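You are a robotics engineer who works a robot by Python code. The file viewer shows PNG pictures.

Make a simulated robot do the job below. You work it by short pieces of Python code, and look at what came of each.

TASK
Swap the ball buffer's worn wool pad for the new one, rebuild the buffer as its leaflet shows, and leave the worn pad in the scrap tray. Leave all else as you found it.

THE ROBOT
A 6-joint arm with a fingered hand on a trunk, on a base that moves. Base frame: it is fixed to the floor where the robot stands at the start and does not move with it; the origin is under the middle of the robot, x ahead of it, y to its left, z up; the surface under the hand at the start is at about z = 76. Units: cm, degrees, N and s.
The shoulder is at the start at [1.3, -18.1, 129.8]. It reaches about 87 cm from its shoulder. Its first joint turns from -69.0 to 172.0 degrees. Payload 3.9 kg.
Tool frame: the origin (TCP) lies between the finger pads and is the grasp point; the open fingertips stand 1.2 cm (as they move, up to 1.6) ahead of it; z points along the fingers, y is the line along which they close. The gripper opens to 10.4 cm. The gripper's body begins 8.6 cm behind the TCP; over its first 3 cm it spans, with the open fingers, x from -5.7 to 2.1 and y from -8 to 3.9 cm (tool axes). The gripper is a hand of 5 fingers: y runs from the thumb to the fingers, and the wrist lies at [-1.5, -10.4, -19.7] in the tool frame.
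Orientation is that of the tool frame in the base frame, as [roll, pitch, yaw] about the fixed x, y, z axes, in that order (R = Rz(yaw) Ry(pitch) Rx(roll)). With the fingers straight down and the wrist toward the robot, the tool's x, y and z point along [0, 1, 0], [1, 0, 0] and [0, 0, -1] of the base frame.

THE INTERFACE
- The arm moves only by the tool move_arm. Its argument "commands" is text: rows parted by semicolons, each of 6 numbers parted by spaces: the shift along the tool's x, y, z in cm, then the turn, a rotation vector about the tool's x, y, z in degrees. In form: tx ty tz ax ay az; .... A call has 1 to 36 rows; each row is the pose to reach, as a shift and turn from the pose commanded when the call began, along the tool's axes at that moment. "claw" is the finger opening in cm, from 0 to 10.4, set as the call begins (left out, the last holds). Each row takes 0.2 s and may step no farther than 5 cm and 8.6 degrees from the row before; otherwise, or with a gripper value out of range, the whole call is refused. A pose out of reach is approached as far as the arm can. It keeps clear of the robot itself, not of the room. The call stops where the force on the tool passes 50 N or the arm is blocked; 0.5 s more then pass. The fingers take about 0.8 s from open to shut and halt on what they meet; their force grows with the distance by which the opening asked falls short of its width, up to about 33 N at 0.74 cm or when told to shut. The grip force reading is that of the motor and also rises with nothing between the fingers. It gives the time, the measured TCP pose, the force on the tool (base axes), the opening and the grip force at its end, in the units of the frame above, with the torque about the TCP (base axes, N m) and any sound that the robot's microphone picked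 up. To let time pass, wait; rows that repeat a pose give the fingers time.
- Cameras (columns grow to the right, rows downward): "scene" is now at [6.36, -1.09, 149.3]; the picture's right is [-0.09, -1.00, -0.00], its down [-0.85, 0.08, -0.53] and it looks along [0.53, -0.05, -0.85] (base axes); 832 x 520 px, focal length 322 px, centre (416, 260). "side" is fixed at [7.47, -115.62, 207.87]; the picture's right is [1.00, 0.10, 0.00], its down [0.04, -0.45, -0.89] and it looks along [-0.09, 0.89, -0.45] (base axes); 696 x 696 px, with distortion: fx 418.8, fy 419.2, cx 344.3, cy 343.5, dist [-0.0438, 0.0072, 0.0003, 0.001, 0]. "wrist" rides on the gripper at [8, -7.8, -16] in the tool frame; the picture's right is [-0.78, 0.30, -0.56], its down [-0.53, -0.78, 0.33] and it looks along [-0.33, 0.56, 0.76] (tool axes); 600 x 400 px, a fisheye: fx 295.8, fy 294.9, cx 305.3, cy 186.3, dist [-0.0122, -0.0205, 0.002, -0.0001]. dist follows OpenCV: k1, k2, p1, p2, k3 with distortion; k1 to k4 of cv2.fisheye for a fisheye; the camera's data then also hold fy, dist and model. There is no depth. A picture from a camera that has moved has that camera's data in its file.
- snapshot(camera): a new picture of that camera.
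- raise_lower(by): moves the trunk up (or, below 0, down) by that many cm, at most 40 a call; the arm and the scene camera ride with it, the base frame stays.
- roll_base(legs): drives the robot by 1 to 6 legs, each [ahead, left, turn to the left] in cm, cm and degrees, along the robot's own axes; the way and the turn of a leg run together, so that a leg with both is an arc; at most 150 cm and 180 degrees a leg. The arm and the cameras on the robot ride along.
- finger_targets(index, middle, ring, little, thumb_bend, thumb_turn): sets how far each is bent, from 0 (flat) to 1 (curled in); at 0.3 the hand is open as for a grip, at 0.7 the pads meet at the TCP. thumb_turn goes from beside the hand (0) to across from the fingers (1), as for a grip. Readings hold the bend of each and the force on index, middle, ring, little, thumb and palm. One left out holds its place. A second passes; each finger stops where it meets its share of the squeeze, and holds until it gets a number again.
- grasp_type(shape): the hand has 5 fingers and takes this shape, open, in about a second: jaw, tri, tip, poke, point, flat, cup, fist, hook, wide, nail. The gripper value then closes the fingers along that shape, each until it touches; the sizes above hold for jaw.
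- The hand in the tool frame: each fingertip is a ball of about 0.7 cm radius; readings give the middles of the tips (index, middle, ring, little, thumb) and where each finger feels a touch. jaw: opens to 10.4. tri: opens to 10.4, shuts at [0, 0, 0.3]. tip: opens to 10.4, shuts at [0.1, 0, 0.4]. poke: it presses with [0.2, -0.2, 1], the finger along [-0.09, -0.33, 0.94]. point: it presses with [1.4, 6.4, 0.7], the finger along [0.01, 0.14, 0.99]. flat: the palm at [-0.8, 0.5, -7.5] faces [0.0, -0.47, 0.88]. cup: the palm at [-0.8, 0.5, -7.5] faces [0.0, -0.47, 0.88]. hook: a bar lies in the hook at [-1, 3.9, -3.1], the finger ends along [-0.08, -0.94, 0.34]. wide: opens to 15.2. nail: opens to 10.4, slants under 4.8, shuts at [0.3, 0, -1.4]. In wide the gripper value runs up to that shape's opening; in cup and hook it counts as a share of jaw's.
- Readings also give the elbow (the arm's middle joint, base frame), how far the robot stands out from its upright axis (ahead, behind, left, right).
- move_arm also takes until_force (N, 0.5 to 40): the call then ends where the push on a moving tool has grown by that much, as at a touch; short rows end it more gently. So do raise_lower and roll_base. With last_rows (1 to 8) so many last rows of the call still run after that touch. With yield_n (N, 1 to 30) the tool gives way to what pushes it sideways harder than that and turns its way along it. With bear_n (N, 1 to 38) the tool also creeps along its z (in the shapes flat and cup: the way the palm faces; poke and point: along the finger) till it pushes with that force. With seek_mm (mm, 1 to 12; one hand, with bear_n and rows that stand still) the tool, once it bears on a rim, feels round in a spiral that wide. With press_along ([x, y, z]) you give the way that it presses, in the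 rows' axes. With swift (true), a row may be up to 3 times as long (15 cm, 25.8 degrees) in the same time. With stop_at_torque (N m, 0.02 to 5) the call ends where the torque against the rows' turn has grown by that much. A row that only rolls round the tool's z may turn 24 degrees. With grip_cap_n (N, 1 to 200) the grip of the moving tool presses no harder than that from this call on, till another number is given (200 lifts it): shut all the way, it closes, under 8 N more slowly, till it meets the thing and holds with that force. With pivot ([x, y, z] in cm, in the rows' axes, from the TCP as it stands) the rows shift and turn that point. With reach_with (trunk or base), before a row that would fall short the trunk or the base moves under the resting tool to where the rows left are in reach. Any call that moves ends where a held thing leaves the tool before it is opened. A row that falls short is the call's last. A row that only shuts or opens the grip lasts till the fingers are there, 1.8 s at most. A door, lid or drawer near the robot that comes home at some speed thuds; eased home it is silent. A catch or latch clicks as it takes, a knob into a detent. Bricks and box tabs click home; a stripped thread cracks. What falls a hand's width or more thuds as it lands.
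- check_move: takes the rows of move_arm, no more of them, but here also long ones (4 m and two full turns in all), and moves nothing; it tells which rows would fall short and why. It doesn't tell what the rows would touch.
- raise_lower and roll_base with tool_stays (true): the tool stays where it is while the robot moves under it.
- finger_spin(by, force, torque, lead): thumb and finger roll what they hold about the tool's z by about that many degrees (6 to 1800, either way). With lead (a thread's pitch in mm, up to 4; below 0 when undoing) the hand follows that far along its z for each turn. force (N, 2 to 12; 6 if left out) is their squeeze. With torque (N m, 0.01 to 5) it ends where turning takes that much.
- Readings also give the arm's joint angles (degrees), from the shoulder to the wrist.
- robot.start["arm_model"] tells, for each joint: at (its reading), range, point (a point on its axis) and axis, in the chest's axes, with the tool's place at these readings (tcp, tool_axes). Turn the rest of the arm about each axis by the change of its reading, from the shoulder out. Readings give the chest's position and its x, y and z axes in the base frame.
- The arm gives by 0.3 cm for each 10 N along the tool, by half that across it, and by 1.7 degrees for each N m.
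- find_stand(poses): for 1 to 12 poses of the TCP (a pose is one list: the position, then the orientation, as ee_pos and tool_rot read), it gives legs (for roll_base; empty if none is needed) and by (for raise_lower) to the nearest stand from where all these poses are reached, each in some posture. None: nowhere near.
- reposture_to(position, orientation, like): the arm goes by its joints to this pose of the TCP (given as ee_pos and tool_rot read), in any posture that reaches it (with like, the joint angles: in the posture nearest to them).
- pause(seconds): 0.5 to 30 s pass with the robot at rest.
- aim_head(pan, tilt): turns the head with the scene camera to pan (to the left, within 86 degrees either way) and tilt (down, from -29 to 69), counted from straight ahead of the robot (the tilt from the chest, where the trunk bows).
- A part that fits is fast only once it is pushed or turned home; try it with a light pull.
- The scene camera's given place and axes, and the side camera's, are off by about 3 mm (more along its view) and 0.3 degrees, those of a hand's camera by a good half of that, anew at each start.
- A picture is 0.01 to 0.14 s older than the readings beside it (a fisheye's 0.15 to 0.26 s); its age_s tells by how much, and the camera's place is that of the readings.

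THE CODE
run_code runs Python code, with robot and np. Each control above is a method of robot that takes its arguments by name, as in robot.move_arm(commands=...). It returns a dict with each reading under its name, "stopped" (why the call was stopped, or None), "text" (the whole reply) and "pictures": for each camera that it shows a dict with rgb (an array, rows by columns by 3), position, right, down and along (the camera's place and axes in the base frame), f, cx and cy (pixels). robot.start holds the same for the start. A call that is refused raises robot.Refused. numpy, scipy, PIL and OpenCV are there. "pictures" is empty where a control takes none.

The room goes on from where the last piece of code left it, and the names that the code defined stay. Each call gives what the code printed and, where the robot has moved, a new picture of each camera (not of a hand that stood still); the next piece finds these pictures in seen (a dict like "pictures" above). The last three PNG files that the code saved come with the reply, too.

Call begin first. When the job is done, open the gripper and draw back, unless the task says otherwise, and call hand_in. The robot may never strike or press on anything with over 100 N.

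Request:
begin()

```text
The code runs in /workdir/runs/start0.
t: 0.0
ee_pos: [38.33, -23.89, 93.84]
tool_rot: [-180.0, -0.1, 90.0]
ft_force: [-0.2, -0.1, -0.1]
ft_torque: [-0.02, -0.01, -0.02]
finger_gap: 10.39
finger_force: 0.0
shape: jaw
bend: [0.3, 0.3, 0.3, 0.3, 0.3, 0.97]
finger forces: [0.1, 0.0, 0.1, 0.0, 0.0, 0.1]
fingertips: [[0.54, 5.8, 0.35], [-1.05, 5.91, 0.36], [-2.8, 5.94, 0.04], [-4.29, 5.72, -1.91], [0.08, -5.89, 0.22]]
joint angles: [-2.5, 44.2, 0.0, 125.5, -147.0, 78.1, -155.6]
elbow: [2.79, -41.42, 105.68]
trunk travel left (down, up): [-40.0, 5.7]
robot x, y, heading: [0.14, -0.09, 0.1]
stands out: [45.9, 28.4, 28.4, 49.4]
chest position: [-2.82, -0.25, 129.67]
chest axes: [[1.0, 0.0, -0.0098], [0.0, 1.0, 0.0031], [0.0098, -0.0031, 0.9999]]
head pan, tilt: [-5.2, 57.6]
at 0 s; pictures: scene, wrist, side
```

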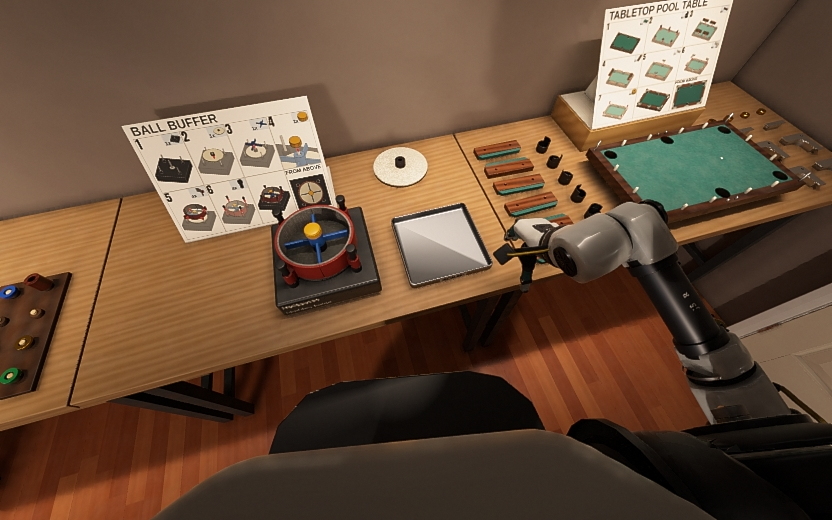

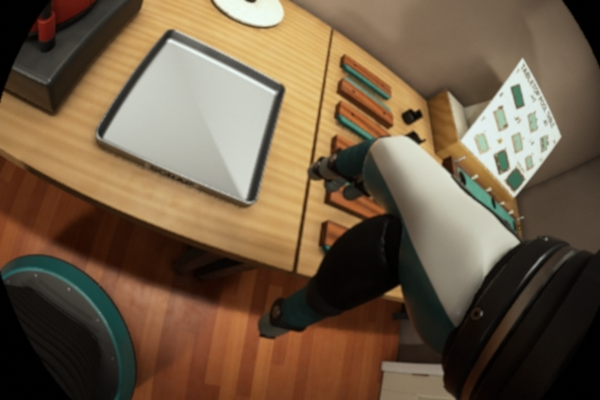

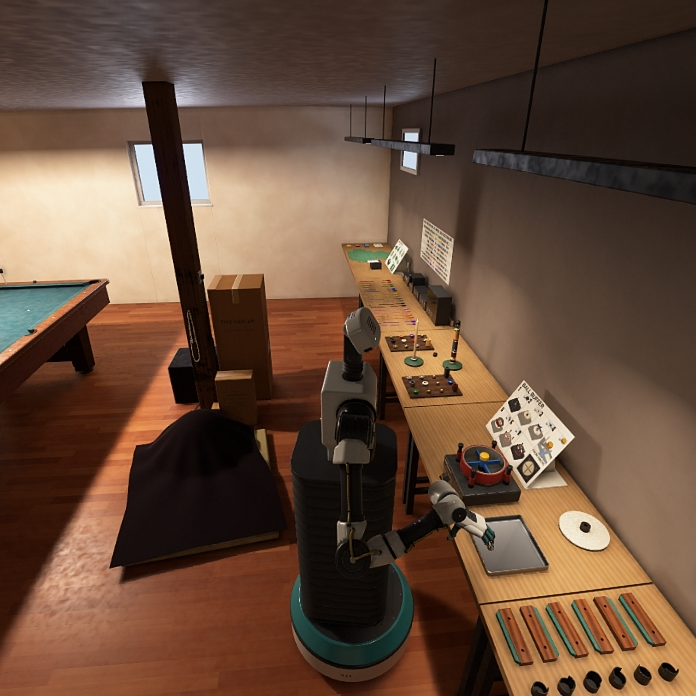

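```python
from PIL import Image
import cv2, json
print(robot.start.keys())
for k,v in robot.start.items():
    if k not in('pictures','text'): print(k,v)
for c,p in robot.start['pictures'].items():
    print(c,{k:v for k,v in p.items() if k!='rgb'})
def crop(p,box,s,name):
    im=Image.fromarray(p['rgb'] if isinstance(p,dict) else p).crop(box)
    im=im.resize((int(im.width*s),int(im.height*s)),Image.LANCZOS); im.save(name)
P=robot.start['pictures']
crop(P['scene'],(110,85,350,250),5,'a.png')
crop(P['scene'],(255,135,505,325),5,'b.png')
crop(P['side'],(430,370,630,590),5,'c.png')
```

```text
dict_keys(['stopped', 'text', 't', 'ee_pos', 'tool_rot', 'ft_force', 'ft_torque', 'finger_gap', 'finger_force', 'shape', 'bend', 'finger forces', 'fingertips', 'joint angles', 'elbow', 'trunk travel left (down, up)', 'robot x, y, heading', 'stands out', 'chest position', 'chest axes', 'head pan, tilt', 'pictures', 'arm_model'])
stopped None
t 0.0
ee_pos [38.33, -23.89, 93.84]
tool_rot [-180.0, -0.1, 90.0]
ft_force [-0.2, -0.1, -0.1]
ft_torque [-0.02, -0.01, -0.02]
finger_gap 10.39
finger_force 0.0
shape jaw
bend [0.3, 0.3, 0.3, 0.3, 0.3, 0.97]
finger forces [0.1, 0.0, 0.1, 0.0, 0.0, 0.1]
fingertips [[0.54, 5.8, 0.35], [-1.05, 5.91, 0.36], [-2.8, 5.94, 0.04], [-4.29, 5.72, -1.91], [0.08, -5.89, 0.22]]
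joint angles [-2.5, 44.2, 0.0, 125.5, -147.0, 78.1, -155.6]
elbow [2.79, -41.42, 105.68]
trunk travel left (down, up) [-40.0, 5.7]
robot x, y, heading [0.14, -0.09, 0.1]
stands out [45.9, 28.4, 28.4, 49.4]
chest position [-2.82, -0.25, 129.67]
chest axes [[1.0, 0.0, -0.0098], [0.0, 1.0, 0.0031], [0.0098, -0.0031, 0.9999]]
head pan, tilt [-5.2, 57.6]
arm_model {'at': [-2.53, 44.23, 0.0, 125.46, -147.04, 78.12, -155.62], 'range': [[-66.0, 170.0], [-23.0, 147.0], [0.0, 0.0], [2.0, 144.0], [-164.0, 164.0], [-115.0, 115.0], [-172.0, 172.0]], 'point': [[3.99, -10.76, 0.14], [3.99, -17.73, 0.16], [3.68, -24.67, -6.92], [5.93, -40.88, -23.59], [15.65, -38.65, -21.74], [30.78, -24.67, -15.53], [34.13, -24.69, -19.89]], 'axis': [[0.0, -1.0, 0.0031], [-0.999, 0.0002, 0.0442], [0.0, 0.0, 0.0], [0.0308, -0.7144, 0.699], [0.8321, 0.4058, 0.3781], [-0.3271, 0.9096, -0.2563], [0.6096, -0.0041, -0.7927]], 'slides': [False, False, False, False, False, False, False], 'tcp': [41.42, -23.27, -35.16], 'tool_axes': [[0.0001, 1.0, -0.0051], [1.0, 0.0, 0.0098], [0.0098, -0.0051, -0.9999]]}
scene {'position': array([  6.36,  -1.09, 149.3 ]), 'right': array([-0.0899, -0.9959, -0.0022]), 'down': array([-0.8464,  0.0776, -0.5269]), 'along': array([ 0.525 , -0.0455, -0.8499]), 'f': 322.4, 'cx': 416.0, 'cy': 260.0, 'age_s': 0.032}
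wrist {'position': array([ 30.65, -15.82, 110.01]), 'right': array([ 0.2976, -0.777 ,  0.5547]), 'down': array([-0.7759, -0.5353, -0.3337]), 'along': array([ 0.5563, -0.3312, -0.7622]), 'f': 295.8, 'cx': 305.3, 'cy': 186.3, 'fy': 294.9, 'dist': array([-0.0122, -0.0205,  0.002 , -0.0001]), 'model': 'fisheye', 'age_s': 0.154}
side {'position': array([   7.47, -115.62,  207.87]), 'right': array([0.9955, 0.0952, 0.    ]), 'down': array([ 0.0429, -0.4491, -0.8925]), 'along': array([-0.085 ,  0.8884, -0.4511]), 'f': 418.8, 'cx': 344.3, 'cy': 343.5, 'fy': 419.2, 'dist': array([-0.0438,  0.0072,  0.0003,  0.001 ,  0.    ]), 'model': 'radial', 'age_s': 0.033}
at 0 s; pictures: a.png, b.png, c.png
```

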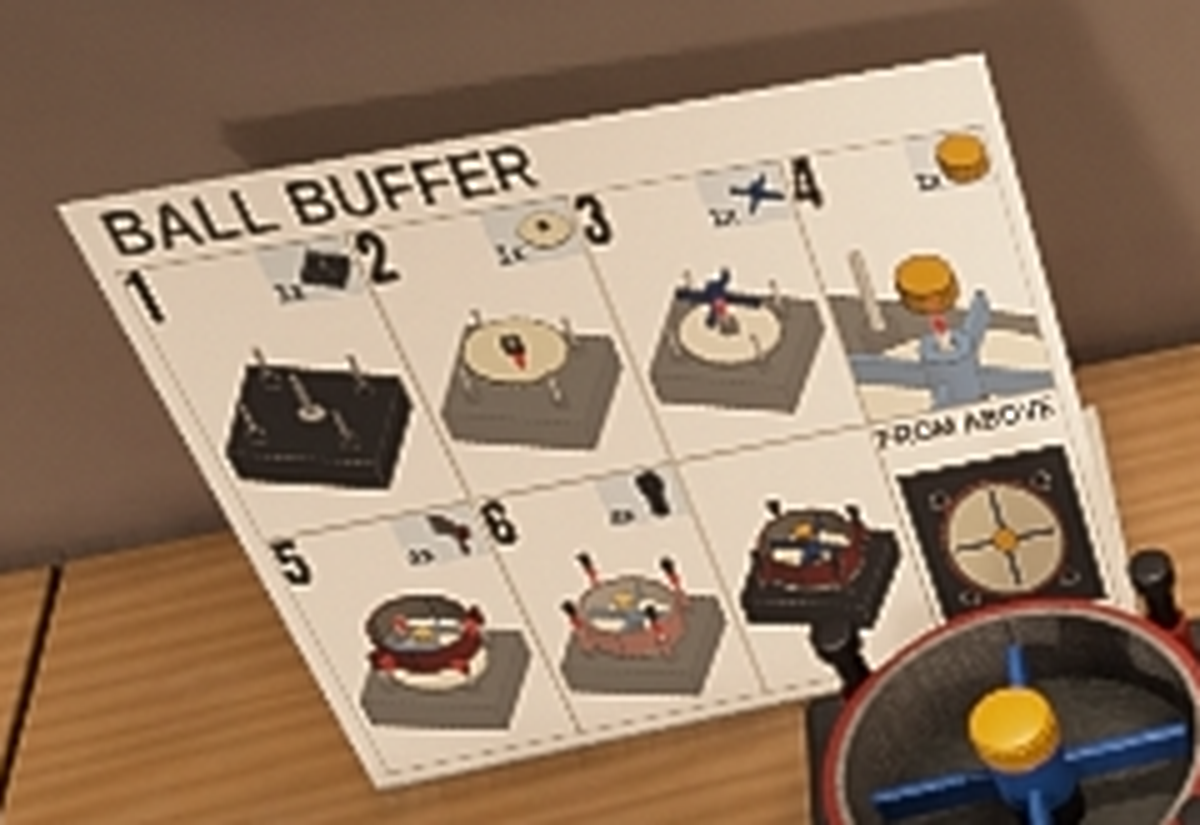

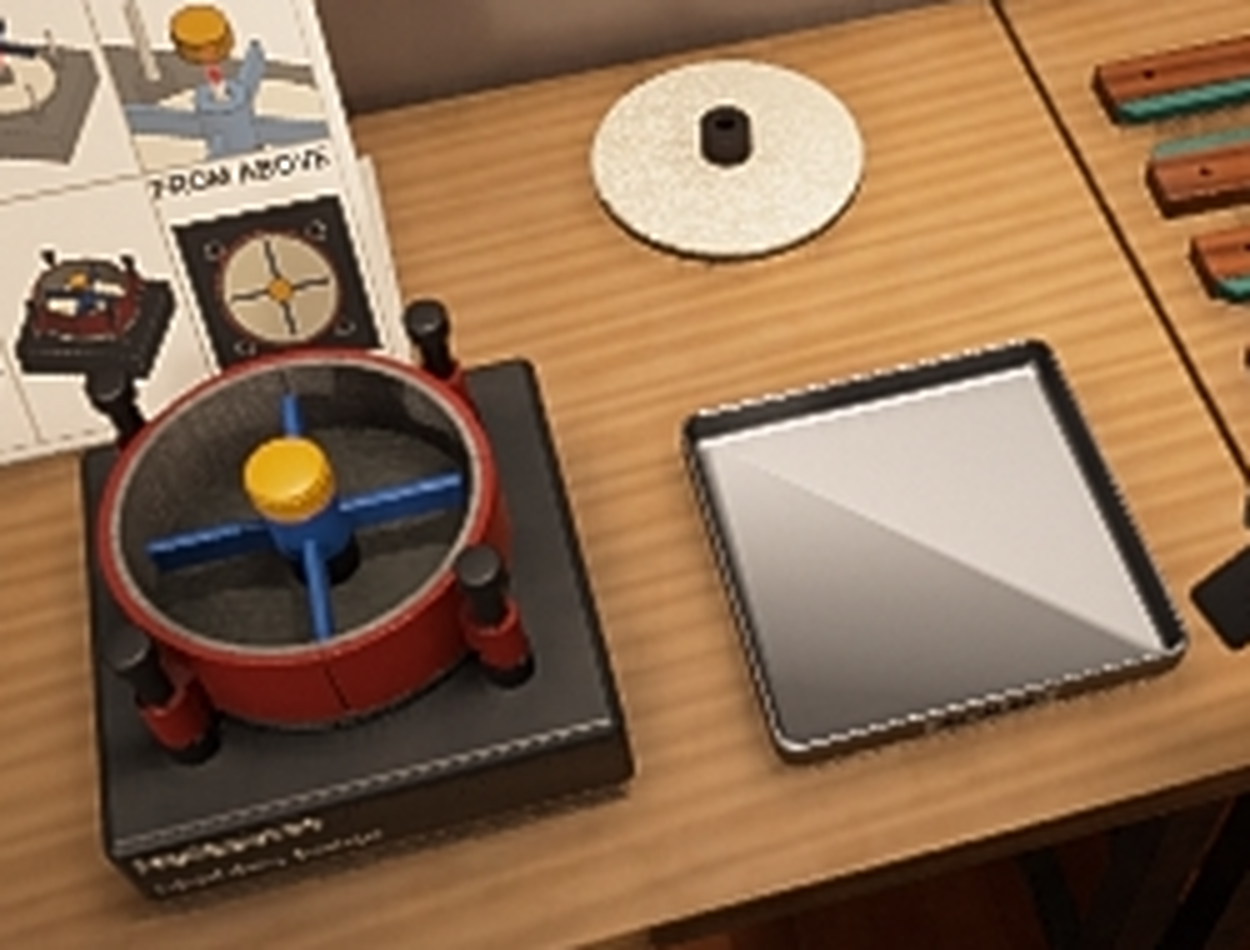

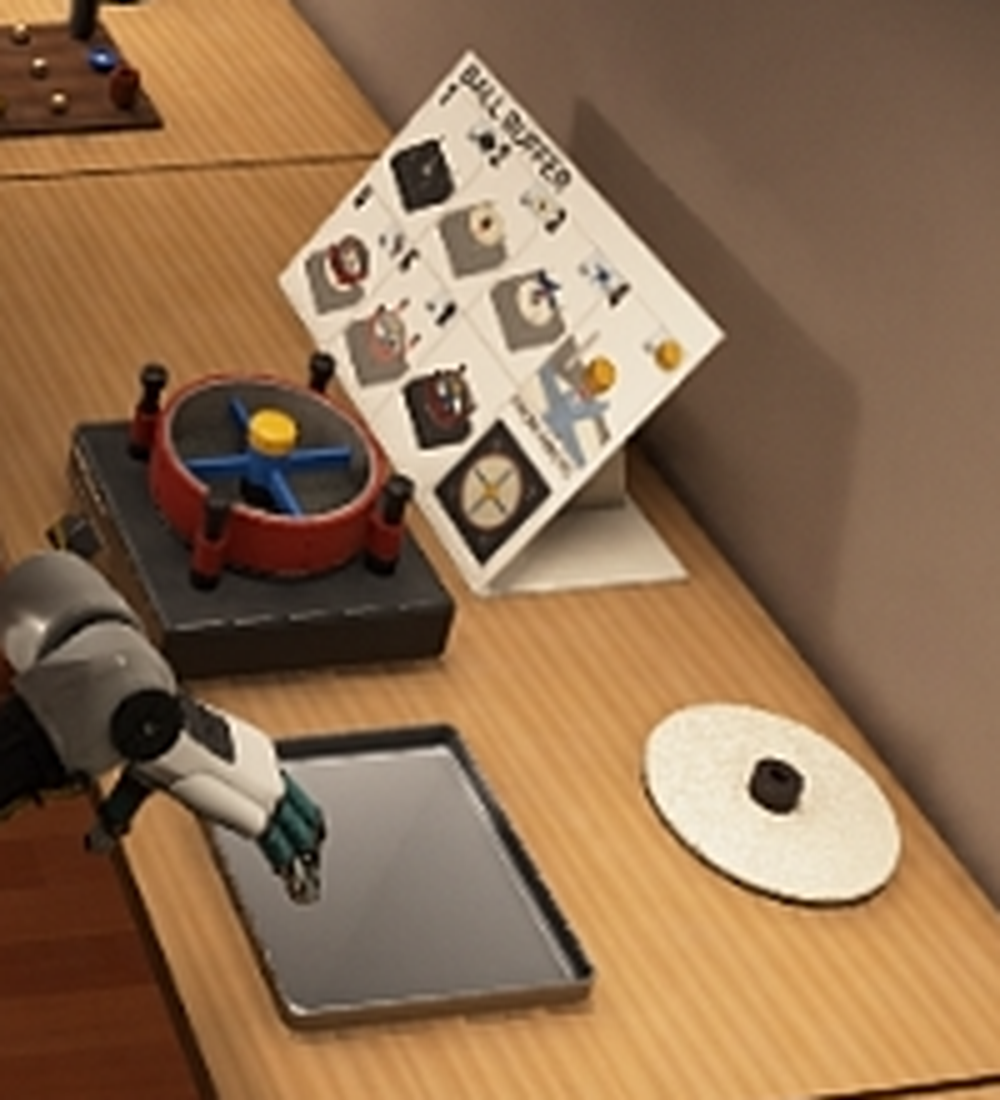

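```python
from scipy.spatial.transform import Rotation as Rot
import time
np.set_printoptions(precision=2,suppress=True,linewidth=160)
def ray(p,u,v):
    f=p['f']; fy=p.get('fy',f)
    K=np.array([[f,0,p['cx']],[0,fy,p['cy']],[0,0,1.]])
    pt=np.array([[[u,v]]],float)
    m=p.get('model')
    if m=='fisheye': x,y=cv2.fisheye.undistortPoints(pt,K,np.array(p['dist'],float))[0,0]
    elif m=='radial': x,y=cv2.undistortPoints(pt,K,np.array(p['dist'],float))[0,0]
    else: x,y=(u-p['cx'])/f,(v-p['cy'])/fy
    d=x*np.array(p['right'])+y*np.array(p['down'])+np.array(p['along'])
    return np.array(p['position'],float),d/np.linalg.norm(d)
def proj(p,X):
    X=np.atleast_2d(np.array(X,float))-np.array(p['position'])
    C=np.stack([X@np.array(p['right']),X@np.array(p['down']),X@np.array(p['along'])],1)
    f=p['f']; fy=p.get('fy',f)
    K=np.array([[f,0,p['cx']],[0,fy,p['cy']],[0,0,1.]])
    m=p.get('model')
    if m=='fisheye': uv=cv2.fisheye.projectPoints(C[None],np.zeros(3),np.zeros(3),K,np.array(p['dist'],float))[0][0]
    elif m=='radial': uv=cv2.projectPoints(C,np.zeros(3),np.zeros(3),K,np.array(p['dist'],float))[0][:,0]
    else: uv=np.stack([f*C[:,0]/C[:,2]+p['cx'],fy*C[:,1]/C[:,2]+p['cy']],1)
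    return uv
def onz(p,u,v,z):
    o,d=ray(p,u,v); return o+d*(z-o[2])/d[2]
def tri(*obs):
    A=np.zeros((3,3));b=np.zeros(3);rs=[]
    for p,u,v in obs:
        o,d=ray(p,u,v);M=np.eye(3)-np.outer(d,d);A+=M;b+=M@o;rs.append((o,M))
    X=np.linalg.solve(A,b)
    return X,np.array([np.linalg.norm(M@(X-o)) for o,M in rs])
S0=P['scene'];D0=P['side']
def s(x,y):return (S0,255+x/5-.5,135+y/5-.5)
def d(x,y):return (D0,430+x/5-.5,370+y/5-.5)
for n,a,b in [('yellow',(287,470),(273,425)),('capFR',(479,566),(218,497)),('capFL',(129,652),(153,373)),('capBR',(427,317),(397,485)),('capBL',(110,385),(322,361)),('pad hub',(725,122),(778,773)),('trayFR',(1185,645),(292,1018)),('trayBR',(1042,342),(590,975)),('trayBL',(688,415),(452,727)),('baseFR top',(618,722),(168,632)),('baseBR top',(527,362),(452,602)),('baseFLtop',(106,853),(75,428))]:
    print(n,*tri(s(*a),d(*b)))
for n,uv in [('table front',(300,347)),('tf2',(500,292)),('tf3',(100,402)),('back',(390,147)),('back2',(100,200)),('leaf BL',(186,242)),('seam',(455,134)),('seam',(120,199))]:
    print(n,onz(S0,*uv,76))
```

```text
yellow [50.98 17.72 93.23] [0.11 0.11]
capFR [45.26  9.34 93.03] [0.13 0.13]
capFL [42.35 23.45 93.06] [0.1 0.1]
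capBR [59.42 11.93 93.05] [0.22 0.22]
capBL [56.63 26.08 93.18] [0.1 0.1]
pad hub [85.52 -3.03 80.93] [0.17 0.17]
trayFR [ 46.7  -24.01  78.8 ] [0.36 0.36]
trayBR [ 66.96 -19.9   79.67] [0.22 0.22]
trayBL [63.18  0.42 79.92] [0.3 0.3]
baseFR top [42.17  4.47 83.69] [0.36 0.36]
baseBR top [64.35  8.71 84.2 ] [0.05 0.05]
baseFLtop [37.63 27.06 83.74] [0.37 0.37]
table front [30.68 23.59 76.  ]
tf2 [ 40.26 -25.23  76.  ]
tf3 [22.67 64.4  76.  ]
back [97.72 -0.25 76.  ]
back2 [81.71 88.49 76.  ]
leaf BL [63.32 58.04 76.  ]
seam [102.49 -23.42  76.  ]
seam [81.57 82.59 76.  ]
at 0 s; pictures: none, as the robot has not moved
```

```python
last=dict(robot.start)
def upd(r):
    global last
    last=r; return r
def curR(r=None):
    r=r or last; return Rot.from_euler('xyz',r['tool_rot'],degrees=True).as_matrix()
def curP(r=None):
    r=r or last; return np.array(r['ee_pos'],float)
def rpy(R): return list(map(float,Rot.from_matrix(R).as_euler('xyz',degrees=True)))
def Rz(a): return Rot.from_euler('z',a,degrees=True).as_matrix()
def Rax(ax,a): 
    ax=np.array(ax,float); return Rot.from_rotvec(ax/np.linalg.norm(ax)*np.radians(a)).as_matrix()
Rdown=np.array([[0,1,0],[1,0,0],[0,0,-1.]]).T
def RD(h): return Rz(h)@Rdown
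def show(r=None,fing=False):
    r=r or last
    print('t',r['t'],'pos',r['ee_pos'],'rot',r['tool_rot'],'F',r['ft_force'],'T',r['ft_torque'],'gap',r['finger_gap'],'gf',r['finger_force'],'stop',r['stopped'])
    if fing:
        for l in r['text'].split('\n'):
            if any(k in l for k in('finger forces','fingertips','touch','bend','sound','joint')): print('   ',l)
    else:
        for l in r['text'].split('\n'):
            if 'sound' in l.lower() or 'heard' in l.lower(): print('   ',l)
def rows_to(p,R,step=3.5,astep=7,p0=None,R0=None,nmin=1):
    p0=curP() if p0 is None else p0; R0=curR() if R0 is None else R0
    t=R0.T@(np.array(p,float)-p0); rv=np.degrees(Rot.from_matrix(R0.T@R).as_rotvec())
    n=max(nmin,int(np.ceil(np.linalg.norm(t)/step)),int(np.ceil(np.linalg.norm(rv)/astep)))
    return [np.r_[t,rv]*(i+1)/n for i in range(n)]
def fmt(rows): return '; '.join(' '.join('%.3f'%x for x in r) for r in rows)
def goto(p=None,R=None,step=3.5,astep=7,hold=0,quiet=False,**kw):
    p=curP() if p is None else np.array(p,float); R=curR() if R is None else R
    for k in range(4):
        rows=rows_to(p,R,step,astep)
        if len(rows)+hold<=36:
            r=upd(robot.move_arm(commands=fmt(rows+[rows[-1]]*hold),**kw)); break
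        r=upd(robot.move_arm(commands=fmt(rows[:34]),**kw))
        if r['stopped']: break
    if not quiet: show(r)
    return r
def chk(p,R):
    r=robot.check_move(commands=fmt(rows_to(p,R,10,20))); print(r['text']); return r
def snap(c): return robot.snapshot(camera=c)['pictures'][c]
TH=11.1
U=Rz(TH)[:,0];V=Rz(TH)[:,1];Z=np.array([0,0,1.])
def uv(u,v,z): return u*U+v*V+z*Z
def touv(p): return np.array([p@U,p@V,p[2]])
for n,a,b in [('TL',(122,126),(524,380)),('TR',(307,96),(574.5,437)),('BL',(186,242),(485.5,426))]:
    X,e=tri((S0,*a),(D0,*b)); print(n,X,touv(X),e)
r=goto([36,-24,110]); print(r['text'])
for nm,ps in [('buffer',[[51,17.7,93]]),('pad',[[85.5,-3,80]]),('all',[[51,17.7,105],[51,17.7,86],[85.5,-3,80],[55,-12,80],list(uv(48,35,80))])]:
    print(nm,robot.find_stand(poses=[list(map(float,p))+rpy(RD(TH)) for p in ps]))
```

```text
TL [ 76.01  59.27 103.73] [ 86.    43.53 103.73] [0.12 0.12]
TR [ 84.12  18.76 103.45] [ 86.16   2.21 103.45] [0.02 0.02]
BL [61.34 56.   78.44] [70.97 43.14 78.44] [0.08 0.08]
t 2.3 pos [36.19, -24.07, 110.26] rot [-180.0, -0.1, 90.0] F [-0.4, 0.5, 0.1] T [-0.03, 0.03, -0.01] gap 10.36 gf 0.0 stop None
t: 2.3
ee_pos: [36.19, -24.07, 110.26]
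tool_rot: [-180.0, -0.1, 90.0]
ft_force: [-0.4, 0.5, 0.1]
ft_torque: [-0.03, 0.03, -0.01]
finger_gap: 10.36
finger_force: 0.0
shape: jaw
bend: [0.3, 0.3, 0.3, 0.3, 0.3, 0.97]
finger forces: [0.1, 0.0, 0.1, 0.0, 0.0, 0.0]
fingertips: [[0.54, 5.8, 0.35], [-1.05, 5.91, 0.36], [-2.8, 5.94, 0.04], [-4.29, 5.72, -1.91], [0.08, -5.89, 0.22]]
joint angles: [21.1, 59.4, 0.0, 134.8, -123.6, 98.2, -142.3]
elbow: [10.19, -46.36, 115.13]
joints allow a turn about the tool's z of: [10.0, -20.0]
trunk travel left (down, up): [-40.0, 5.7]
robot x, y, heading: [0.14, -0.09, 0.1]
stands out: [43.7, 28.4, 28.4, 55.1]
chest position: [-2.77, -0.27, 129.67]
chest axes: [[0.9999, 0.0, -0.0101], [0.0, 1.0, 0.0032], [0.0101, -0.0032, 0.9999]]
head pan, tilt: [-5.2, 57.6]
buffer {'stopped': None, 'text': 'legs: [[0.0, 0.0, 30.0]]\nby: 0.0', 'legs': [[0.0, 0.0, 30.0]], 'by': 0.0, 'pictures': {}}
pad {'stopped': None, 'text': 'legs: [[15.0, 7.5, 0.0]]\nby: -30.0', 'legs': [[15.0, 7.5, 0.0]], 'by': -30.0, 'pictures': {}}
all {'stopped': None, 'text': 'legs: None\nby: None', 'legs': None, 'by': None, 'pictures': {}}
at 2 s; pictures: scene, wrist, side
```

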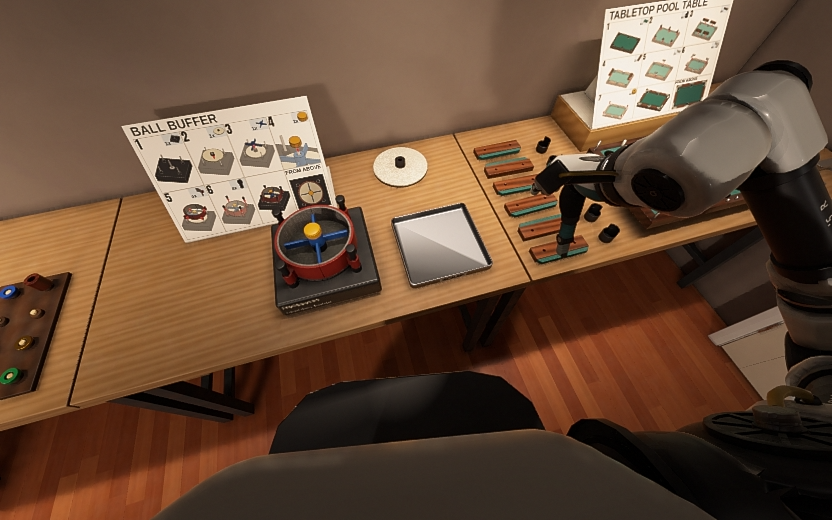

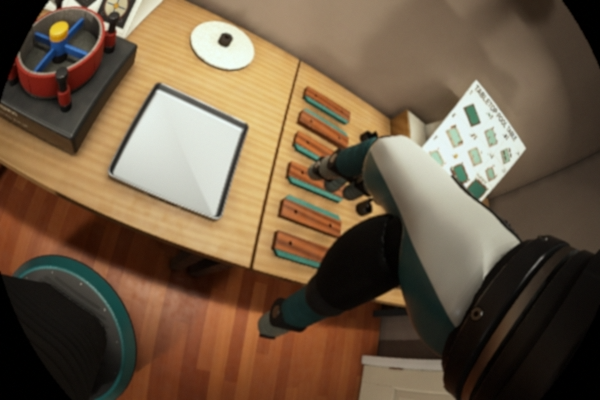

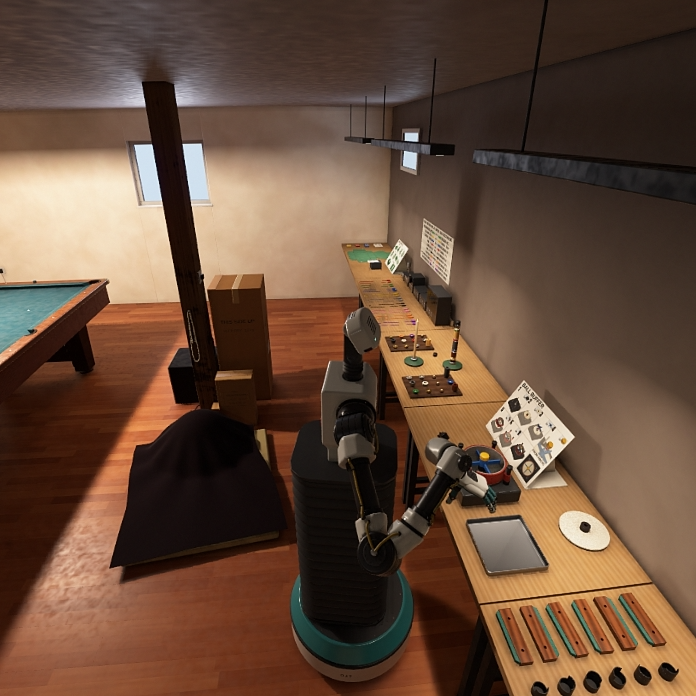

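```python
for n,q in [('cloth',(285,535)),('cloth',(275,470)),('cloth',(267,432)),('box',(257,425)),('leg',(408,512)),('leg2',(466,690))]:
    X=onz(D0,*q,0); print(n,touv(X))
for n,q in [('legR',(468,350)),('legL',(252,415)),('legL',(232,395))]:
    print(n,touv(onz(S0,*q,0)))
for n,a,b in [('seam back',(455,133.5),(652,582)),('seam front',(529,284),(480,604)),('seamL front',(78,406),(405,406)),('seamL back',(121,198),(512,400))]:
    X,e=tri((S0,*a),(D0,*b)); print(n,touv(X),e)
AM=robot.start['arm_model']
Q0=np.array(AM['at']);PT=np.array(AM['point']);AX=np.array(AM['axis']);RG=np.array(AM['range'])
def fk(q,full=False):
    R=np.eye(3);t=np.zeros(3);pts=[]
    for i in range(7):
        pts.append(R@PT[i]+t)
        if i==2: continue
        Ri=Rax(AX[i],q[i]-Q0[i]); t=R@(PT[i]-Ri@PT[i])+t; R=R@Ri
    p=R@np.array(AM['tcp'])+t; Rt=R@np.array(AM['tool_axes']).T
    return (p,Rt,np.array(pts)) if full else (p,Rt)
from scipy.optimize import least_squares
idx=[0,1,3,4,5,6]
def chest(r=None):
    r=r or last; return np.array(r['chest position']),np.array(r['chest axes']).T
def chest_at(u,v,h,dz=0): return uv(u,v,129.67+dz)+Rz(h)@np.array([-2.95,-0.15,0]),Rz(h)
def ik(p,R,ch=None,q0=None):
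    c,C=ch or chest(); pl=C.T@(np.array(p)-c); Rl=C.T@R
    q0=np.array(q0 if q0 is not None else last['joint angles'],float)
    def f(x):
        q=np.zeros(7);q[idx]=x;pp,RR=fk(q)
        return np.r_[pp-pl,20*Rot.from_matrix(RR@Rl.T).as_rotvec()]
    s_=least_squares(f,np.clip(q0[idx],RG[idx,0]+.1,RG[idx,1]-.1),bounds=(RG[idx,0],RG[idx,1]))
    q=np.zeros(7);q[idx]=s_.x
    return q,np.linalg.norm(s_.fun)
c,C=chest();p,R=fk(last['joint angles']);print(c+C@p,rpy(C@R))
for dz in(0,-10,-20):
  for h in (TH,TH+20):
    print('dz',dz,'h',h)
    for nm,p in [('buf hi',uv(53.4,7.5,104)),('buf lo',uv(53.4,7.5,86)),('pad',uv(83.3,-19.5,81)),('tray',uv(52,-22,81)),('park',uv(48,38,81))]:
        print('  ',nm,*ik(p,RD(h),chest_at(3,22,TH,dz),Q0))
```

```text
cloth [-33.09  52.58   0.  ]
cloth [-41.28 106.36   0.  ]
cloth [-49.42 148.51   0.  ]
box [-57.94 158.08   0.  ]
leg [41.86 61.98 -0.  ]
leg2 [ 44.64 -33.13   0.  ]
legR [ 41.   -37.29   0.  ]
legL [40.81 59.69  0.  ]
legL [51.36 67.84  0.  ]
seam back [ 93.77 -41.69  78.02] [0.04 0.04]
seam front [ 35.11 -40.73  75.77] [0.34 0.34]
seamL front [32.56 56.51 83.56] [0.44 0.44]
seamL back [94.52 63.81 77.76] [0.27 0.27]
[ 36.06 -23.57 110.44] [179.93691740132118, 0.09753426331855579, 90.01678342787622]
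dz 0 h 11.1
   buf hi [  27.34   13.51    0.    112.97 -164.    102.05 -172.  ] 1.152840726120356
   buf lo [  10.24   12.76    0.     98.56 -164.     70.82 -172.  ] 3.0644641943772837
   pad [  50.24   20.92    0.     21.72 -164.     22.37 -172.  ] 15.894588140286166
   tray [   3.48   43.27    0.     80.   -146.26   45.31 -172.  ] 5.2442918125023725
   park [  12.48  -15.91    0.     72.32 -164.     57.14 -172.  ] 13.652967455882271
dz 0 h 31.1
   buf hi [  24.79   22.41    0.    113.21 -146.15   94.85 -172.  ] 5.315904785364182
   buf lo [   7.83   13.8     0.    102.57 -162.77   70.35 -172.  ] 8.532166127330687
   pad [  45.76   20.9     0.     29.92 -164.     24.61 -172.  ] 20.61823303470709
   tray [  -5.35   48.02    0.     89.1  -147.71   38.12 -172.  ] 10.761217134229911
   park [  18.81  -15.86    0.     67.58 -164.     65.04 -172.  ] 15.3215836323546
dz -10 h 11.1
   buf hi [  40.84   13.03    0.    113.8  -163.37  115.   -172.  ] 1.073077849681647
   buf lo [  17.96   13.69    0.    108.67 -164.     88.34 -172.  ] 1.803878668685996
   pad [  54.55   22.48    0.     28.2  -164.     33.57 -172.  ] 13.665216915919034
   tray [   4.76   54.84    0.     88.14 -132.72   53.63 -172.  ] 3.5904826936972856
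   park [  14.73  -16.81    0.     88.9  -164.     76.43 -172.  ] 13.928774806412395
dz -10 h 31.1
   buf hi [  39.87   21.75    0.    111.69 -142.08  108.6  -172.  ] 4.063998300833083
   buf lo [  15.16   20.36    0.    110.86 -151.78   83.86 -172.  ] 6.707058325500811
   pad [  49.35   22.5     0.     37.62 -164.     35.77 -172.  ] 18.85099275299603
   tray [  -7.66   65.03    0.     96.72 -129.82   39.76 -172.  ] 8.822613463700039
   park [  21.2   -17.15    0.     83.73 -164.     83.56 -172.  ] 14.55987938765839
dz -20 h 11.1
   buf hi [  52.44   18.31    0.    109.72 -151.5   115.   -168.43] 4.304453703337647
   buf lo [  30.04   13.37    0.    113.51 -164.    105.32 -172.  ] 1.0408283669464102
   pad [  59.74   23.94    0.     34.36 -164.     45.15 -172.  ] 12.570441283382248
   tray [  10.39   64.35    0.     92.06 -121.59   61.81 -172.  ] 2.5125228281034024
   park [  22.46  -18.02    0.     98.4  -164.     92.8  -172.  ] 13.894200720187985
dz -20 h 31.1
   buf hi [  54.     21.59    0.    106.54 -137.62  115.   -172.  ] 3.815657017850712
   buf lo [  27.6    22.52    0.    113.29 -145.08   97.66 -172.  ] 5.015463315881812
   pad [  54.51   23.86    0.     43.75 -164.     46.85 -172.  ] 17.980127335076777
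   tray [ -41.06  120.07    0.     91.96  -82.95    6.3  -172.  ] 5.419848917565934
   park [  28.82  -18.95    0.     92.55 -164.     98.71 -172.  ] 13.367297532515417
at 2 s; pictures: none, as the robot has not moved
```

```python
QF=np.array([20,30,0,100,20,-80,20.])
for dz in(0,-10,-20):
  for h in (TH-30,TH,TH+30,TH+60):
    print('dz',dz,'h',h)
    for nm,p in [('buf hi',uv(53.4,7.5,104)),('buf lo',uv(53.4,7.5,86)),('pad',uv(83.3,-19.5,81)),('tray',uv(52,-22,81)),('park',uv(48,38,81))]:
        q,e=ik(p,RD(h),chest_at(3,22,TH,dz),QF); print('  ',nm,q.round(),round(e,1))
```

```text
dz 0 h -18.9
   buf hi [ 30. -23.   0. 103. -38. -99.  18.] 1.5
   buf lo [ 13. -21.   0.  89. -40. -70.  32.] 0.0
   pad [ 58.  10.   0.   6. -27. -19.  46.] 12.3
   tray [ 10.  23.   0.  81.   5. -59.  31.] 0.0
   park [ 56. -23.   0.   2.  -6. -48.  47.] 17.9
dz 0 h 11.1
   buf hi [  28.  -19.    0.  111.  -19. -101.   -7.] 0.0
   buf lo [ 12. -15.   0.  97. -14. -71.  -2.] 0.0
   pad [ 58.  13.   0.  14.  18. -22. -20.] 12.5
   tray [ 10.  31.   0.  81.  35. -55.  -6.] 0.0
   park [ 20. -23.   0.  65.  10. -58.  -7.] 15.0
dz 0 h 41.1
   buf hi [  30.   -7.    0.  113.   12. -109.  -21.] 0.0
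   buf lo [ 15.  -5.   0.  98.  13. -80. -29.] 0.0
   pad [ 59.  15.   0.  17.  39. -32. -61.] 14.2
   tray [ 19.  36.   0.  69.  60. -65. -48.] 0.0
   park [ 20. -23.   0.  67.  21. -63. -36.] 11.2
dz 0 h 71.1
   buf hi [  34.    3.    0.  106.   39. -115.  -36.] 0.0
   buf lo [ 22.   2.   0.  90.  33. -91. -53.] 0.0
   pad [ 60.  16.   0.  18.  44. -45. -89.] 16.8
   tray [ 39.  33.   0.  40.  62. -82. -89.] 0.0
   park [ 26. -23.   0.  60.  26. -73. -59.] 7.8
dz -10 h -18.9
   buf hi [  44.  -23.    0.  103.  -41. -112.   13.] 1.4
   buf lo [ 20. -23.   0.  99. -38. -86.  23.] 0.9
   pad [ 66.  10.   0.   8. -19. -28.  36.] 8.9
   tray [ 12.  30.   0.  96.  11. -76.  33.] 0.0
   park [ 36. -23.   0.  63.  -2. -87.  36.] 20.3
dz -10 h 11.1
   buf hi [  42.  -19.    0.  112.  -21. -115.   -8.] 0.2
   buf lo [ 19. -17.   0. 107. -16. -88.  -5.] 0.0
   pad [ 66.  13.   0.  13.  15. -30. -17.] 9.3
   tray [ 10.  40.   0.  96.  39. -67.   4.] 0.0
   park [ 24. -23.   0.  80.  12. -81.  -1.] 17.2
dz -10 h 41.1
   buf hi [  39.   -4.    0.  117.   17. -115.  -15.] 2.8
   buf lo [ 21.  -6.   0. 108.  12. -97. -25.] 0.0
   pad [ 66.  16.   0.  17.  35. -41. -57.] 11.3
   tray [ 17.  44.   0.  85.  64. -72. -34.] 0.0
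   park [ 23. -23.   0.  82.  22. -83. -28.] 13.5
dz -10 h 71.1
   buf hi [  42.   11.    0.  111.   55. -115.  -23.] 2.9
   buf lo [  27.    2.    0.  101.   35. -105.  -44.] 0.0
   pad [ 67.  18.   0.  18.  41. -53. -85.] 14.2
   tray [ 32.  40.   0.  66.  70. -92. -71.] 0.0
   park [ 28. -23.   0.  76.  29. -90. -50.] 10.1
dz -20 h -18.9
   buf hi [  56.  -23.    0.  100.  -45. -115.   10.] 2.6
   buf lo [  32.  -23.    0.  104.  -39. -102.   17.] 1.5
   pad [ 74.  11.   0.   8. -16. -37.  30.] 6.9
   tray [ 18.  36.   0. 106.  17. -90.  34.] 0.0
   park [  44.  -23.    0.   71.    1. -106.   39.] 21.6
dz -20 h 11.1
   buf hi [  53.  -23.    0.  108.  -31. -115.  -11.] 3.6
   buf lo [  31.  -19.    0.  112.  -19. -104.   -7.] 0.0
   pad [ 74.  14.   0.  13.  13. -40. -16.] 7.3
   tray [ 14.  49.   0. 105.  46. -77.  11.] 0.0
   park [ 33. -23.   0.  88.  14. -99.   7.] 18.7
dz -20 h 41.1
   buf hi [  49.   12.    0.  119.   47. -115.    4.] 5.8
   buf lo [  32.   -7.    0.  113.   12. -112.  -20.] 0.0
   pad [ 75.  17.   0.  16.  32. -49. -53.] 9.5
   tray [ 21.  52.   0.  94.  69. -80. -24.] 0.0
   park [ 31. -23.   0.  90.  24. -99. -18.] 15.0
dz -20 h 71.1
   buf hi [  52.   17.    0.  111.   69. -115.  -12.] 4.8
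   buf lo [  36.    4.    0.  108.   42. -115.  -34.] 0.7
   pad [ 75.  19.   0.  18.  39. -61. -81.] 12.7
   tray [  36.   45.    0.   77.   75. -100.  -59.] 0.0
   park [  35.  -23.    0.   85.   33. -104.  -39.] 11.5
at 2 s; pictures: none, as the robot has not moved
```

```python
def basepose():
    x,y,h=last['robot x, y, heading']; return touv(np.array([x,y,0]))[:2],h
def base_to(u,v,h=TH,**kw):
    x,y,h0=last['robot x, y, heading']
    dd=Rz(h0).T@(uv(u,v,0)-np.array([x,y,0]))
    legs=[]
    if abs(h-h0)>1.5:
        legs=[[float(dd[0]),float(dd[1]),0.],[0.,0.,float(h-h0)]]
    else: legs=[[float(dd[0]),float(dd[1]),0.]]
    r=upd(robot.roll_base(legs=legs,**kw)); print('base',basepose(),r['stopped']); return r
r=upd(robot.roll_base(legs=[[0,0,11.0]])); show(); print(basepose())
base_to(1,33); show()
print(touv(curP()))
p=uv(46,-5,108)
q,e=ik(p,RD(TH),q0=QF);print(q,e)
r=upd(robot.reposture_to(position=list(map(float,p)),orientation=rpy(RD(TH)),like=list(map(float,q))));print(r['text'])
upd(robot.aim_head(pan=-15,tilt=50))
```

```text
t 3.6 pos [39.94, -16.87, 110.26] rot [180.0, -0.2, 100.8] F [0.5, 0.3, -0.5] T [-0.02, -0.04, 0.0] gap 10.36 gf 0.0 stop None
(array([ 0.07, -0.09]), 10.7)
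base (array([ 0.74, 33.38]), 11.1) None
t 6.3 pos [34.38, 16.33, 110.42] rot [180.0, -0.2, 100.8] F [-0.2, 0.2, -0.3] T [-0.01, 0.02, 0.02] gap 10.36 gf 0.1 stop None
[ 36.88   9.41 110.42]
[ 11.23  60.16   0.   123.22  51.75 -82.62  28.44] 2.14899647325311e-12
t: 13.9
ee_pos: [46.18, 3.99, 107.98]
tool_rot: [179.7, 0.0, 101.4]
ft_force: [-1.5, 0.0, 0.3]
ft_torque: [-0.02, 0.02, 0.0]
finger_gap: 10.36
finger_force: 0.0
shape: jaw
bend: [0.3, 0.3, 0.3, 0.3, 0.3, 0.97]
finger forces: [0.0, 0.1, 0.1, 0.1, 0.0, 0.1]
fingertips: [[0.54, 5.8, 0.35], [-1.05, 5.91, 0.36], [-2.8, 5.94, 0.04], [-4.29, 5.72, -1.91], [0.08, -5.89, 0.22]]
joint angles: [12.3, 58.0, 0.0, 123.8, 50.3, -84.7, 27.8]
elbow: [10.72, -11.11, 113.21]
trunk travel left (down, up): [-40.0, 5.7]
robot x, y, heading: [-5.7, 32.89, 11.1]
stands out: [53.0, 29.3, 29.4, 54.6]
chest position: [-8.27, 32.17, 129.71]
chest axes: [[0.982, 0.1884, -0.0101], [-0.1883, 0.9821, 0.0037], [0.0106, -0.0017, 0.9999]]
head pan, tilt: [-5.2, 57.6]
at 15 s; pictures: scene, wrist, side
```

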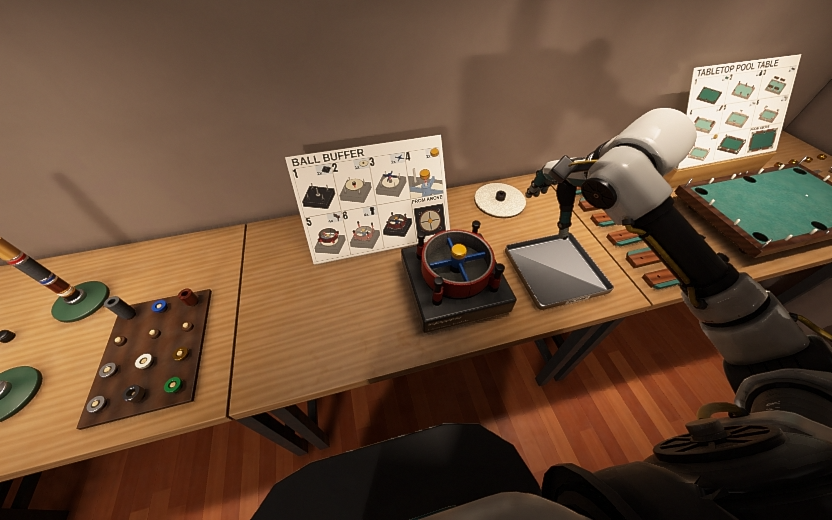

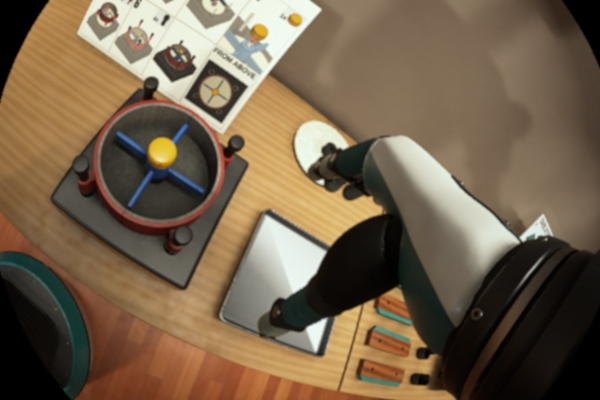

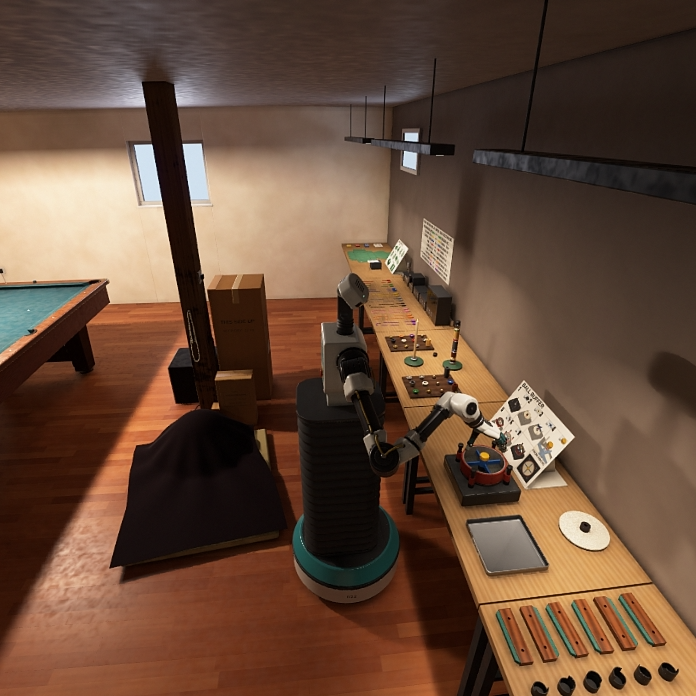

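```python
LN=uv(-0.86,0,0.51);L0=uv(71,0,78.44)
def lclear(p,R):
    pts=np.array([[x,y,z] for x in(-5.8,2.4) for y in (-6.8,7.4) for z in (1.2,-12)])
    return ((p+pts@R.T-L0)@LN).min()
R=Rax(V,-20)@RD(TH-25)
for v in(4,12,20):
    p=uv(68,v,103); print(ik(p,R),lclear(p,R),(p+R@np.array([8,-7.8,-16])-L0)@LN)
goto(uv(68,4,103),R)
time.sleep(.3)
W1=snap('wrist');crop(W1,(0,0,600,400),2.5,'a.png')
```

```text
(array([ 37.8 ,   3.1 ,   0.  ,  80.24, -12.94, -63.89,  26.96]), np.float64(2.8159449673658026e-10)) 9.284728511083465 29.81695577197159
(array([ 37.53,  -7.98,   0.  ,  79.79, -24.84, -63.82,  29.23]), np.float64(2.603525811490467e-14)) 9.284728511083465 29.81695577197159
(array([ 37.78, -18.32,   0.  ,  75.75, -36.94, -61.73,  33.58]), np.float64(4.431950617835465e-11)) 9.284728511083477 29.81695577197159
t 17.5 pos [66.02, 16.89, 102.8] rot [162.2, -8.2, 77.1] F [-0.3, 0.0, 0.1] T [-0.01, -0.02, 0.04] gap 10.36 gf 0.0 stop None
at 17 s; pictures: scene, wrist, side, a.png
```

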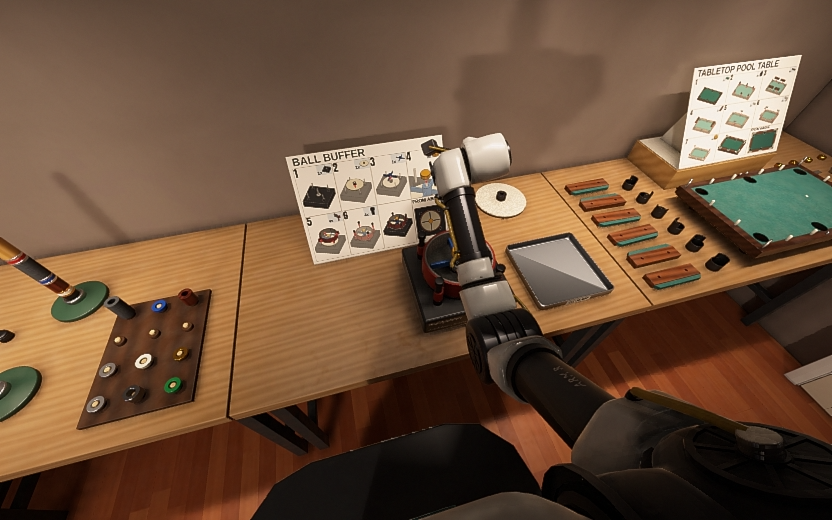

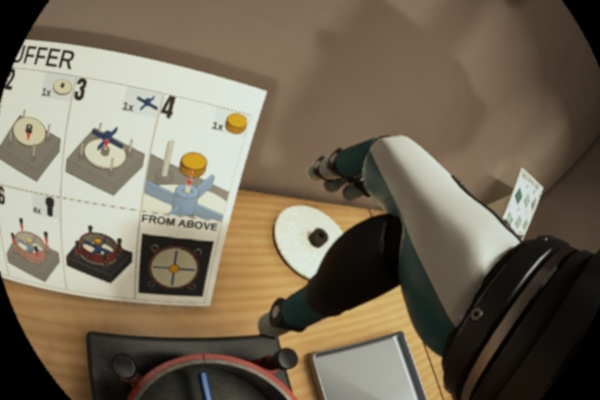

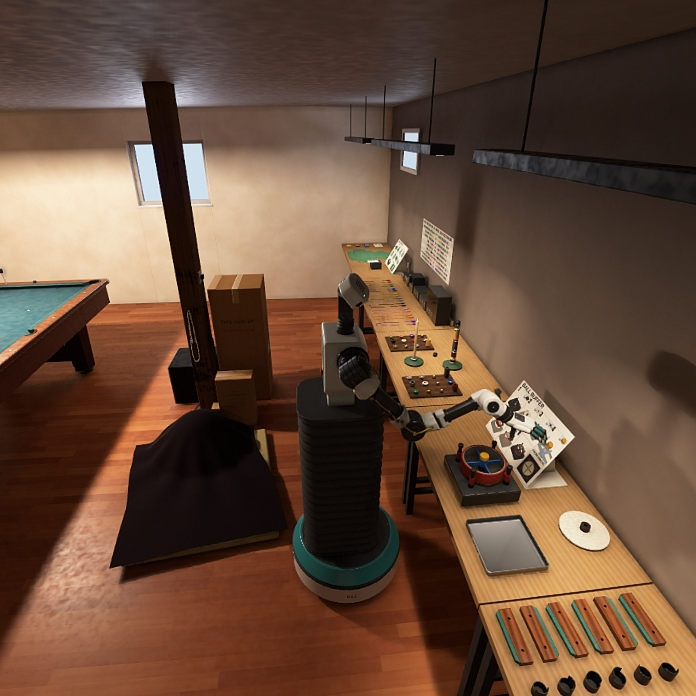

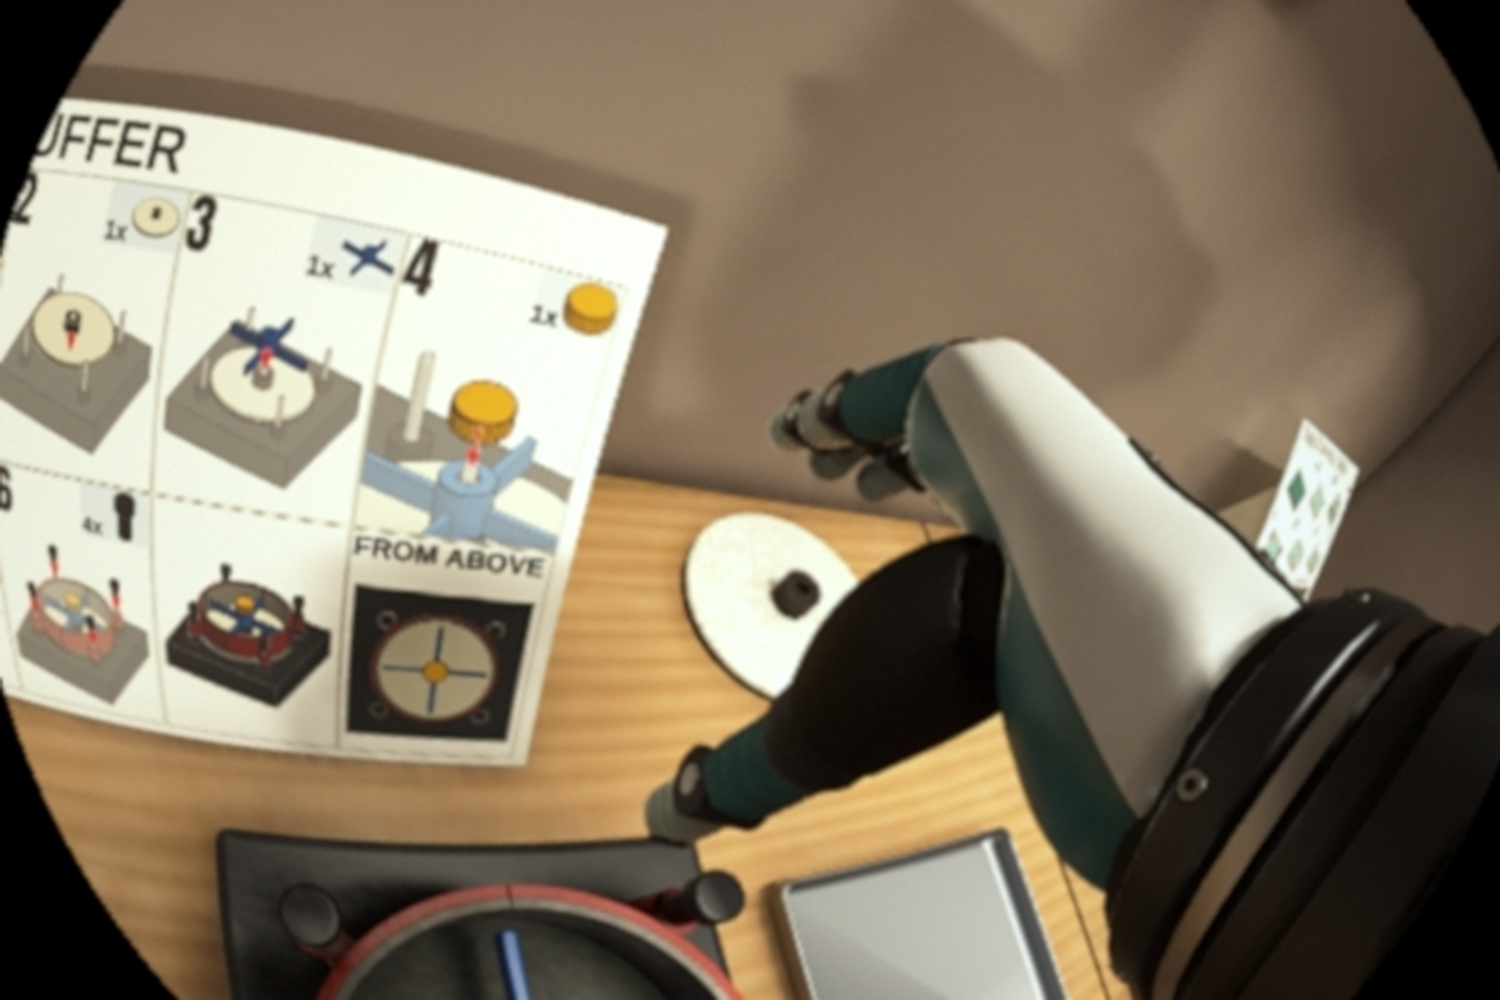

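```python
R=Rax(V,-15)@RD(TH-5)
p=uv(69,22,100); print(ik(p,R),lclear(p,R))
goto(p,R)
robot.pause(seconds=0.5)
W2=snap('wrist')
def rect(p,O,ex,ey,w,h,s):
    xs,ys=np.meshgrid(np.arange(int(w*s))/s,np.arange(int(h*s))/s)
    X=O+xs.reshape(-1,1)*ex+ys.reshape(-1,1)*ey
    q=proj(p,X).astype(np.float32)
    return cv2.remap(p['rgb'],q[:,0].reshape(xs.shape),q[:,1].reshape(xs.shape),cv2.INTER_CUBIC)
LT=uv(86,43.5,103.7);ey=(uv(71,43.5,78.44)-LT);ey/=np.linalg.norm(ey)
def sharp(a,sg=3,k=1.0):
    a=a.astype(np.float32);return np.clip(a+k*(a-cv2.GaussianBlur(a,(0,0),sg)),0,255).astype(np.uint8)
Image.fromarray(sharp(rect(W2,LT,-V,ey,42,30,36),4)).save('a.png')
```

```text
(array([ 39.38, -15.91,   0.  ,  72.94, -21.04, -60.79,  10.75]), np.float64(5.1100332599246734e-14)) 6.560508664415397
t 19.1 pos [63.42, 34.61, 100.34] rot [165.2, -1.0, 95.9] F [-0.2, -0.2, 0.1] T [-0.02, -0.03, 0.0] gap 10.36 gf 0.0 stop None
at 20 s; pictures: scene, wrist, side, a.png
```

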